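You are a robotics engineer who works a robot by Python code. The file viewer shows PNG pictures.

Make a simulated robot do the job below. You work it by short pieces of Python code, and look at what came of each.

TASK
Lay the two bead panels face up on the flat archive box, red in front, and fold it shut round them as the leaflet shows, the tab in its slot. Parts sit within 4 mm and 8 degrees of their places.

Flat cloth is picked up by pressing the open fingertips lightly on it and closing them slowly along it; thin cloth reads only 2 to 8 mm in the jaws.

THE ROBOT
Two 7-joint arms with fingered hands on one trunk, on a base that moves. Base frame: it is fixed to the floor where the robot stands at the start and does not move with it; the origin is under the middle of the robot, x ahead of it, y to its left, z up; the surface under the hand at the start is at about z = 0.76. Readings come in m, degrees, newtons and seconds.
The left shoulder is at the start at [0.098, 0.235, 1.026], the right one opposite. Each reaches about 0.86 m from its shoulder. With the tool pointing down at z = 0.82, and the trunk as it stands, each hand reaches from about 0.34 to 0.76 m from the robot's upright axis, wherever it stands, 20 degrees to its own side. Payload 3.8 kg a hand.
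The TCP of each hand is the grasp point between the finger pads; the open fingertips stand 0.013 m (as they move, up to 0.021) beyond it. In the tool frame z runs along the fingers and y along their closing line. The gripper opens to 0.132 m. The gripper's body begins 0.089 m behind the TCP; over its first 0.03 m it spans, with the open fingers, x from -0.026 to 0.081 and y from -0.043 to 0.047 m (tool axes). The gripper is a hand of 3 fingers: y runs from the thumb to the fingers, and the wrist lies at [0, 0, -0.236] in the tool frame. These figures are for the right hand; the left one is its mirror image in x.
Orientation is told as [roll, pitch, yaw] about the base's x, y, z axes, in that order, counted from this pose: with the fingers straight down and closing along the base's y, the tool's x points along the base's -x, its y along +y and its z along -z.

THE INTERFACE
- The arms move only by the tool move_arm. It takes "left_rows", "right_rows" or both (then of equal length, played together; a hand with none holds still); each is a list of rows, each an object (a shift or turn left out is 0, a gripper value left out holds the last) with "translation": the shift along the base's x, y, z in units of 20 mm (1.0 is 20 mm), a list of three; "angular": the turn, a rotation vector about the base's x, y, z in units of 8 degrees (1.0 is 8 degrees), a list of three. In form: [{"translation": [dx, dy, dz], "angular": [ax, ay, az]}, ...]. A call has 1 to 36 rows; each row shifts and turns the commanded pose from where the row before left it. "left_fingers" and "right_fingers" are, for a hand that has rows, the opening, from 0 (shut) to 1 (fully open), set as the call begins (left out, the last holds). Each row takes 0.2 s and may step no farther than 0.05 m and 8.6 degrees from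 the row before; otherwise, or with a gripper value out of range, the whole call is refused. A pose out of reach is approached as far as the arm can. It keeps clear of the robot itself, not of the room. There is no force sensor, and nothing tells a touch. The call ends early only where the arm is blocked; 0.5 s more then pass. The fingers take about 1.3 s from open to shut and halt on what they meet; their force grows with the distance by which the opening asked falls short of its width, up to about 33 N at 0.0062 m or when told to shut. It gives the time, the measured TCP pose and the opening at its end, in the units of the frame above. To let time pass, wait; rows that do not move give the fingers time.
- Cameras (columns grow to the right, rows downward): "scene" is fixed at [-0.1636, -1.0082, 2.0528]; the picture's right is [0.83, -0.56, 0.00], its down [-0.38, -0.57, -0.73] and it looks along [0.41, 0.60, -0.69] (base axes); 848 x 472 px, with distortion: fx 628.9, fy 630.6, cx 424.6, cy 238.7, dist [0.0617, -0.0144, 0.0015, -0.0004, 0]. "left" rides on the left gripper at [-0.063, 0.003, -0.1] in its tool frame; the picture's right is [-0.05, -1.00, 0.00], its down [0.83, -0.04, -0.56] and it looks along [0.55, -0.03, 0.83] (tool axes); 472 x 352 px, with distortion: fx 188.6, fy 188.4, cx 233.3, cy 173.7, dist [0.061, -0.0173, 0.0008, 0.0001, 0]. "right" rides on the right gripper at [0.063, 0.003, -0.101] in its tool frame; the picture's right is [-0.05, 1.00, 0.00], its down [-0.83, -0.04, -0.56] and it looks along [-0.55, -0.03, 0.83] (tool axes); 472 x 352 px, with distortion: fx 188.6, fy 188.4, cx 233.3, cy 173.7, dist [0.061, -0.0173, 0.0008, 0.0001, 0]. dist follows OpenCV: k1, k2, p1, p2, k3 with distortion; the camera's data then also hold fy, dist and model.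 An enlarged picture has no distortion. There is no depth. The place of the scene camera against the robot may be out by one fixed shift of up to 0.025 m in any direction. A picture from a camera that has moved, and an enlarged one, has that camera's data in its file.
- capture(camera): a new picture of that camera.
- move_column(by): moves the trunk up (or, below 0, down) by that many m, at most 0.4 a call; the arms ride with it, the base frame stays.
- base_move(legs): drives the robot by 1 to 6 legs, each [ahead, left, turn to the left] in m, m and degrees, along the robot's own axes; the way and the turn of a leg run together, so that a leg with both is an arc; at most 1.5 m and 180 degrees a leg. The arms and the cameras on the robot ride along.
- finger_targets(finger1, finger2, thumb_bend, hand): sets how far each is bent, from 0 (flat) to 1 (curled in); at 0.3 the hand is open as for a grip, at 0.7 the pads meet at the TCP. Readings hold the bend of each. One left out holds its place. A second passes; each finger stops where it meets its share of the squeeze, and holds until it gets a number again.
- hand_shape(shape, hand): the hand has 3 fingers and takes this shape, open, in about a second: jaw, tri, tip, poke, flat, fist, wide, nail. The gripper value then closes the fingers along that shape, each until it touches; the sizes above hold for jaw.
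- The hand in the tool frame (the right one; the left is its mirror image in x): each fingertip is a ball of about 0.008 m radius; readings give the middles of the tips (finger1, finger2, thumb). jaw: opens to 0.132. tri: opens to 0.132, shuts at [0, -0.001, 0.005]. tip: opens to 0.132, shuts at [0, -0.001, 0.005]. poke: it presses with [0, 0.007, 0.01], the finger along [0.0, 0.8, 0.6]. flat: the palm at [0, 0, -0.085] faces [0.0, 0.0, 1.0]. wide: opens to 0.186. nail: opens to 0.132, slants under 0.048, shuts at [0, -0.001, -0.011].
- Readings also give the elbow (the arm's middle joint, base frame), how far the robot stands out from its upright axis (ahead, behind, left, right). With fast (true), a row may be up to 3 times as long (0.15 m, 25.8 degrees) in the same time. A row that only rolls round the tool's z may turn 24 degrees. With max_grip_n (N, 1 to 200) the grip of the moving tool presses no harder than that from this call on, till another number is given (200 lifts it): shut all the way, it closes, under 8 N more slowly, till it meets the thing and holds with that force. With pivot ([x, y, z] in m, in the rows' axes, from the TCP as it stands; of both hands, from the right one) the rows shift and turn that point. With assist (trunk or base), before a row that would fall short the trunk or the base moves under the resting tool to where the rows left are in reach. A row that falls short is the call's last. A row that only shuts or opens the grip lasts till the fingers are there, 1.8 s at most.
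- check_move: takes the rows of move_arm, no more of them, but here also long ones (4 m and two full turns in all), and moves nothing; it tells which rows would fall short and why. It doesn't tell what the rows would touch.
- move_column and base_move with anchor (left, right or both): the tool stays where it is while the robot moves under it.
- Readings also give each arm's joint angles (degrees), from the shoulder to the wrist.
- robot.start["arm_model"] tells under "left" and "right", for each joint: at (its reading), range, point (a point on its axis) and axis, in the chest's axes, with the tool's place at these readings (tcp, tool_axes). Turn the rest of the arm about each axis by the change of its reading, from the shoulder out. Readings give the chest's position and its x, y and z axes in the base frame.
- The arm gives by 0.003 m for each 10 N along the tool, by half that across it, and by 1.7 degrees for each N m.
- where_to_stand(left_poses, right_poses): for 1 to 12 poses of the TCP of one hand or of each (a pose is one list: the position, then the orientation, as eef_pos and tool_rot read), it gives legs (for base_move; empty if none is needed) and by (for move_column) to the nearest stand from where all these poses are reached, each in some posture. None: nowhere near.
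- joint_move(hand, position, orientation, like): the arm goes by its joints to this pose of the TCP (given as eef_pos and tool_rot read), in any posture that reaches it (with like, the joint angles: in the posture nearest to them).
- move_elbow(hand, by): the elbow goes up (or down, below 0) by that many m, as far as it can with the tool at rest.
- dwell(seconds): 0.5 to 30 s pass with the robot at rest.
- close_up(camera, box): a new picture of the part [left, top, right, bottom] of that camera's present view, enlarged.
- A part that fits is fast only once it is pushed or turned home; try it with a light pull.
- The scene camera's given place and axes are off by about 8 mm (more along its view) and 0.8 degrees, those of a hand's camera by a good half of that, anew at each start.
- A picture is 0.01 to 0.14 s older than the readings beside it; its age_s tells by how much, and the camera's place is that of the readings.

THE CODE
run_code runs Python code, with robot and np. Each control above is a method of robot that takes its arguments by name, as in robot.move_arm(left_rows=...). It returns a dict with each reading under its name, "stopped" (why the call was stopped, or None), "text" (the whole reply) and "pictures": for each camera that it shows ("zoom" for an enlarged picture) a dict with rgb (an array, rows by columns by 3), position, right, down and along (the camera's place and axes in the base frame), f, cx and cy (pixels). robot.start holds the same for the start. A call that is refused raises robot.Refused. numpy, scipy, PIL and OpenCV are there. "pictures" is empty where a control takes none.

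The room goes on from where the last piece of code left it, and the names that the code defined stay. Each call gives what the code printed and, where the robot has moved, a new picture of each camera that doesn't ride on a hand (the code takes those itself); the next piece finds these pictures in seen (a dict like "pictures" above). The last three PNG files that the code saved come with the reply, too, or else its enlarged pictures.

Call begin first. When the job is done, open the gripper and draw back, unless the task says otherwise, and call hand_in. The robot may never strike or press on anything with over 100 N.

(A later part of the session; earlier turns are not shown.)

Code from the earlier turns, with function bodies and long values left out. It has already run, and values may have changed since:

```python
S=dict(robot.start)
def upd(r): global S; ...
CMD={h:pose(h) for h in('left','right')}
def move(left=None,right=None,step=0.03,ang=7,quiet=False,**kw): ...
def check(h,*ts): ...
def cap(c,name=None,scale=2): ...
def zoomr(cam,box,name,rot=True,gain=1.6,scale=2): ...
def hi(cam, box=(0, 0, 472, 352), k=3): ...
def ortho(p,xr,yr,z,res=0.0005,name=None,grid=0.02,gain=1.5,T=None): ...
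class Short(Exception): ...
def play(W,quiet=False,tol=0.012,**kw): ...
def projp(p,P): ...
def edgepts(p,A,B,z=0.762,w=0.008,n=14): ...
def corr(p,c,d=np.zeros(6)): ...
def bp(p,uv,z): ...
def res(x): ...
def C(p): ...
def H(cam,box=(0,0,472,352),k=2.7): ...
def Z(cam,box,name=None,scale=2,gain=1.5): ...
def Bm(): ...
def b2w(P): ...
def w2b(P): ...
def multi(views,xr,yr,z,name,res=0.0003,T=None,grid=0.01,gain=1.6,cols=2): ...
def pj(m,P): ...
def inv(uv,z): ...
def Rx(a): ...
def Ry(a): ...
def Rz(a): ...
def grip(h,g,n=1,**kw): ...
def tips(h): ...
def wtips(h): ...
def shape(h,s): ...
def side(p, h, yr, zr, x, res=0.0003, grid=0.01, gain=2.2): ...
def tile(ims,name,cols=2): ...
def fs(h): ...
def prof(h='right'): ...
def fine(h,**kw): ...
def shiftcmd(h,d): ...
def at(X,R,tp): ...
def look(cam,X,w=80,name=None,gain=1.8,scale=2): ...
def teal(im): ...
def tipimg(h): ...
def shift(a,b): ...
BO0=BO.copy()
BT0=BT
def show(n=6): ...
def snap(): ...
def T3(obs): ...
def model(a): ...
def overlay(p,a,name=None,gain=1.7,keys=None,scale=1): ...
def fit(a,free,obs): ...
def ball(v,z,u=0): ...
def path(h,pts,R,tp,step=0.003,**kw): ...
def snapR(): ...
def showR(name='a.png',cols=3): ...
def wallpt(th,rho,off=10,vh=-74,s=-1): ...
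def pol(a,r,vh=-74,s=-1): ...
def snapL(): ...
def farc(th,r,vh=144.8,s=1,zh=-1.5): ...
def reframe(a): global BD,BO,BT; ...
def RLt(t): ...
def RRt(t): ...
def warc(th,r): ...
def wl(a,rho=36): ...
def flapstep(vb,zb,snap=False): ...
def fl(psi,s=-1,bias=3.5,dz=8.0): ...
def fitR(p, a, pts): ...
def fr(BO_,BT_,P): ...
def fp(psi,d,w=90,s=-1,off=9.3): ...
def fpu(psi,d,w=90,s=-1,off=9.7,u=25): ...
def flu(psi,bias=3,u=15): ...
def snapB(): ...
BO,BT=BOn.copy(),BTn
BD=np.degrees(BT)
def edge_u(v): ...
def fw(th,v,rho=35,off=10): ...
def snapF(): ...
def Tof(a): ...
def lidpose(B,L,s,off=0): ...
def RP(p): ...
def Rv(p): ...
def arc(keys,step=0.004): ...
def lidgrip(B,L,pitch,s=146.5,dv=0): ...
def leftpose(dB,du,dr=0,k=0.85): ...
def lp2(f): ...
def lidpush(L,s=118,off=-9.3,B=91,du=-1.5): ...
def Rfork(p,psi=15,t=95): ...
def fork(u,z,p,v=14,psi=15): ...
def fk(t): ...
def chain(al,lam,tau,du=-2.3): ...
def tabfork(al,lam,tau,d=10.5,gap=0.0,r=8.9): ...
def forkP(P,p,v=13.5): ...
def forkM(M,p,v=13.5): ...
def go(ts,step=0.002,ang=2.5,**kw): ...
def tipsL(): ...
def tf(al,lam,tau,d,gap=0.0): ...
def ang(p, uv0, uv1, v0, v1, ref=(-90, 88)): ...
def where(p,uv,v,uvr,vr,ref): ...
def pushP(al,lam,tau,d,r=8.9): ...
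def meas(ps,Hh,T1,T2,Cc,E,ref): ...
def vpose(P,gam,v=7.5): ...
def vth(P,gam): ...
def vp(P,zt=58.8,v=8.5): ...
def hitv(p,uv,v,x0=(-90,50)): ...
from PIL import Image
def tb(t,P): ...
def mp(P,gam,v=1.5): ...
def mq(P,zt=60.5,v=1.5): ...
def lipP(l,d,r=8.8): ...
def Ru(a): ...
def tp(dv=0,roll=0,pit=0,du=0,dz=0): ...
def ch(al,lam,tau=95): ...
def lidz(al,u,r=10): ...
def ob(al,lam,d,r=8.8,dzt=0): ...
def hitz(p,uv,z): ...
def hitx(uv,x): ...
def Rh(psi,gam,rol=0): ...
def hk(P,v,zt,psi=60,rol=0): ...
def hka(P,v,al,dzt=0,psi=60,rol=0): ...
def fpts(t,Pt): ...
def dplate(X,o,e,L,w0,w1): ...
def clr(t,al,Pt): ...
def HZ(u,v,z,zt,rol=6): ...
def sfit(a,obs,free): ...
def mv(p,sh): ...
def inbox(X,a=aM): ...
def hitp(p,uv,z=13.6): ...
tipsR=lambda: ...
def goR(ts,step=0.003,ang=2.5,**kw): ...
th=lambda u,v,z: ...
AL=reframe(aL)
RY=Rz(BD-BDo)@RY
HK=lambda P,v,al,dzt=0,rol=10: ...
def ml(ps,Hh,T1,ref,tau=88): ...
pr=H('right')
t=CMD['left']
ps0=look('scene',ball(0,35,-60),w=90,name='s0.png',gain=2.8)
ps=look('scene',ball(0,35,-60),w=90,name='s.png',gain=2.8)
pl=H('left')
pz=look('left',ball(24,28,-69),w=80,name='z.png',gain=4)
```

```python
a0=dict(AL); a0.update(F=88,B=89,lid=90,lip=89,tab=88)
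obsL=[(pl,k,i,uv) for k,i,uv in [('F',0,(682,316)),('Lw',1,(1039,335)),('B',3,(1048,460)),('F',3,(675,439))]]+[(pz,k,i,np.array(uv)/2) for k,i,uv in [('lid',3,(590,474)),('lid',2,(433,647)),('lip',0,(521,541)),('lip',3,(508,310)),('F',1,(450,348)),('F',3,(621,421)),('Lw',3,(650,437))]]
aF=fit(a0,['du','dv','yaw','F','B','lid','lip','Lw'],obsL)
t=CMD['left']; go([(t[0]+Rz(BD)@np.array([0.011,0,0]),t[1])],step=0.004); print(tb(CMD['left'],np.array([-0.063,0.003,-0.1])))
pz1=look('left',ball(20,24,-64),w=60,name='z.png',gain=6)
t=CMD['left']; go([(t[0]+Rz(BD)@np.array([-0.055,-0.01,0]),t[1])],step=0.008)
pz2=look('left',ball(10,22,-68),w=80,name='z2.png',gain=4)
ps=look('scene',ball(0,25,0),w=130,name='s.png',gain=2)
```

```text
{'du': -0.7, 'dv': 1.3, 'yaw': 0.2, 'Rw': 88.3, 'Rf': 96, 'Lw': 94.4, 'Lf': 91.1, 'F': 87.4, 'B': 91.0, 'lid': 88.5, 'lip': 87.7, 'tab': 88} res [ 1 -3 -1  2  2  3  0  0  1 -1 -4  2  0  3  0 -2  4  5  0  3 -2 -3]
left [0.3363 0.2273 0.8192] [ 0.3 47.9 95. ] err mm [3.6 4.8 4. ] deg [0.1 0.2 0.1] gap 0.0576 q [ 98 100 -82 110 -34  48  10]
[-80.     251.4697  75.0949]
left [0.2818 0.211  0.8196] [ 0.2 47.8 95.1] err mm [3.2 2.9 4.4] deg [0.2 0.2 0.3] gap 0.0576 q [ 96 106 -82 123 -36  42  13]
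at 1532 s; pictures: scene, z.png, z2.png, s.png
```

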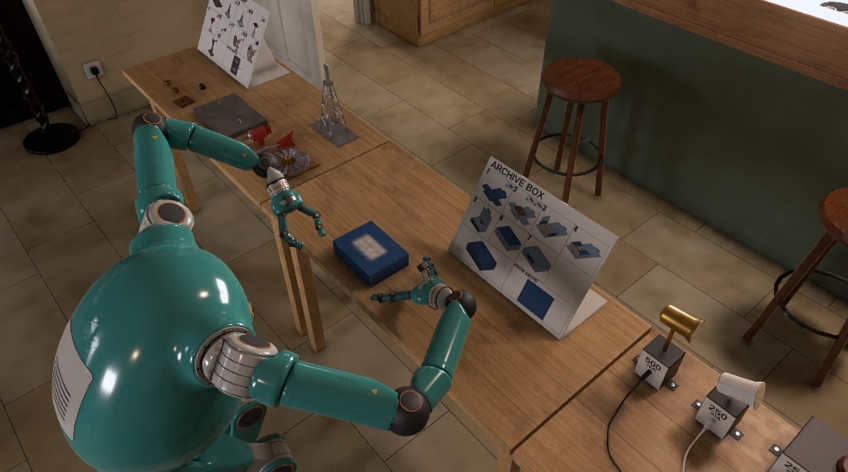

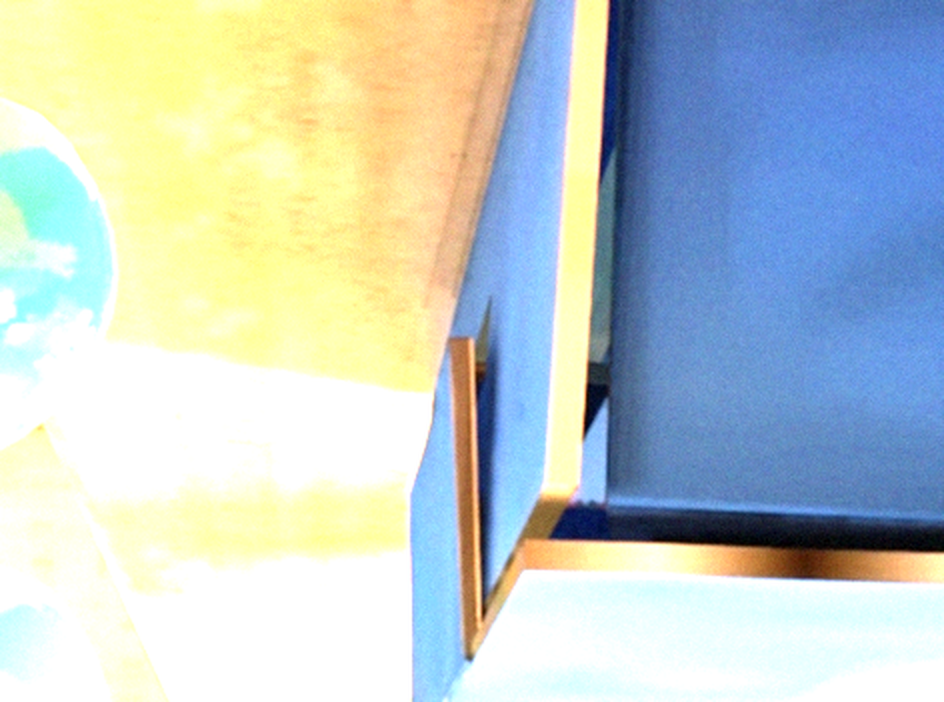

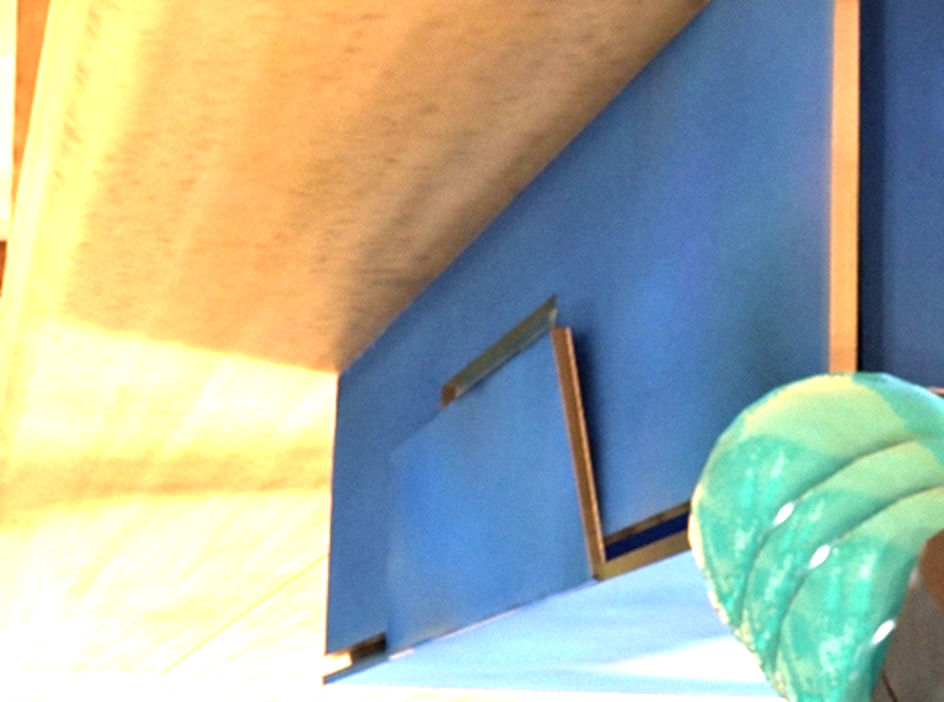

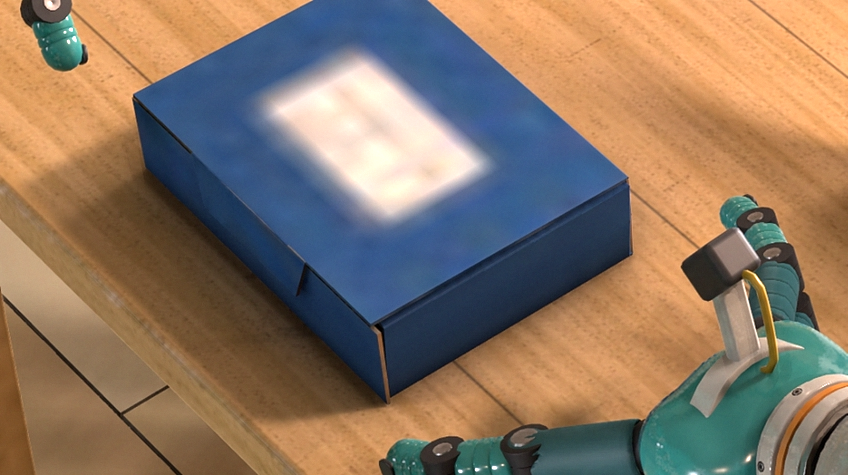

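```python
t=CMD['left']; go([(t[0]+np.array([0,0.02,0.11]),t[1])],step=0.015)
t=CMD['right']; goR([(t[0]+np.array([-0.02,-0.03,0.08]),t[1])],step=0.015)
grip('left',1.0,5); grip('right',1.0,5)
r=upd(robot.dwell(seconds=10)); print(tipsL(),tipsR(),S['left_finger_gap'],S['right_finger_gap'])
ps1=look('scene',ball(0,35,-60),w=90,name='s0.png',gain=2.8)
print('box moved from first place (mm, deg):',((BO-BO0)*1000).round(0),round(np.degrees(BT-BT0),1))
ps=look('scene',ball(-60,40,60),w=330,name='s.png',gain=1.5)
```

```text
left [0.2816 0.2328 0.9287] [ 0.3 47.8 95.1] err mm [3.  4.7 3.5] deg [0.2 0.2 0.2] gap 0.0576 q [103 114 -72 121 -31  58  21]
right [ 0.3853 -0.1138  0.9254] [  1.   67.9 -82. ] err mm [ 1.8 -0.3 -2.3] deg [-0.1 -0.4  0.1] gap 0.156 q [ 84  75 -44  94 146 -64  18]
[[-201.4, 154.5, 156.2], [-200.9, 138.0, 174.3], [-51.7, 145.6, 164.7]] [[50.4, -207.2, 180.6], [50.4, -215.4, 159.0], [-153.3, -222.9, 170.3]] 0.1316 0.1858
box moved from first place (mm, deg): [-1. 25.] -1.6
at 1549 s; pictures: scene, s0.png, s.png
```

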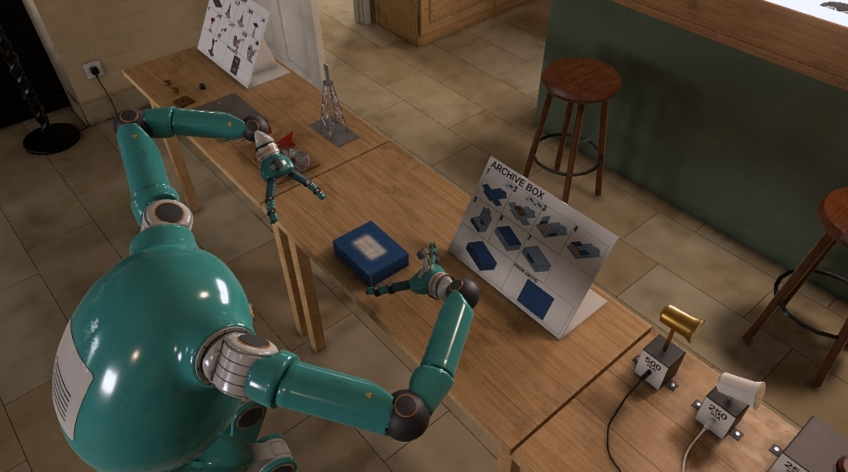

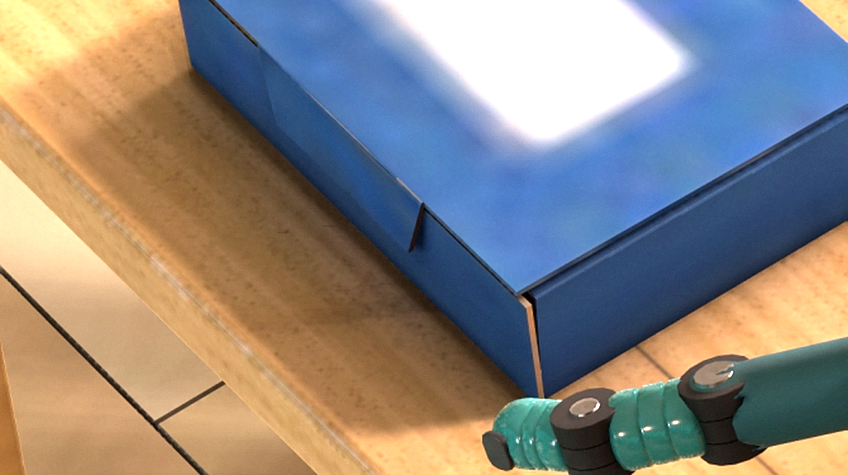

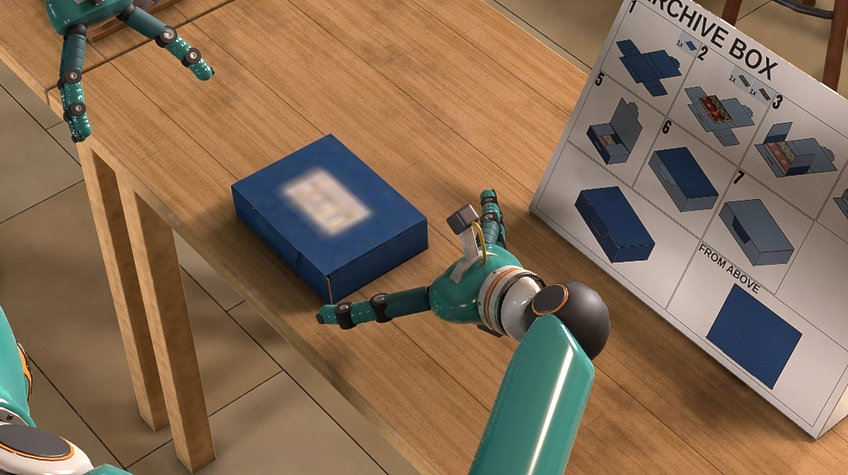

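Request:
hand_in()

```text
Handed in.
```

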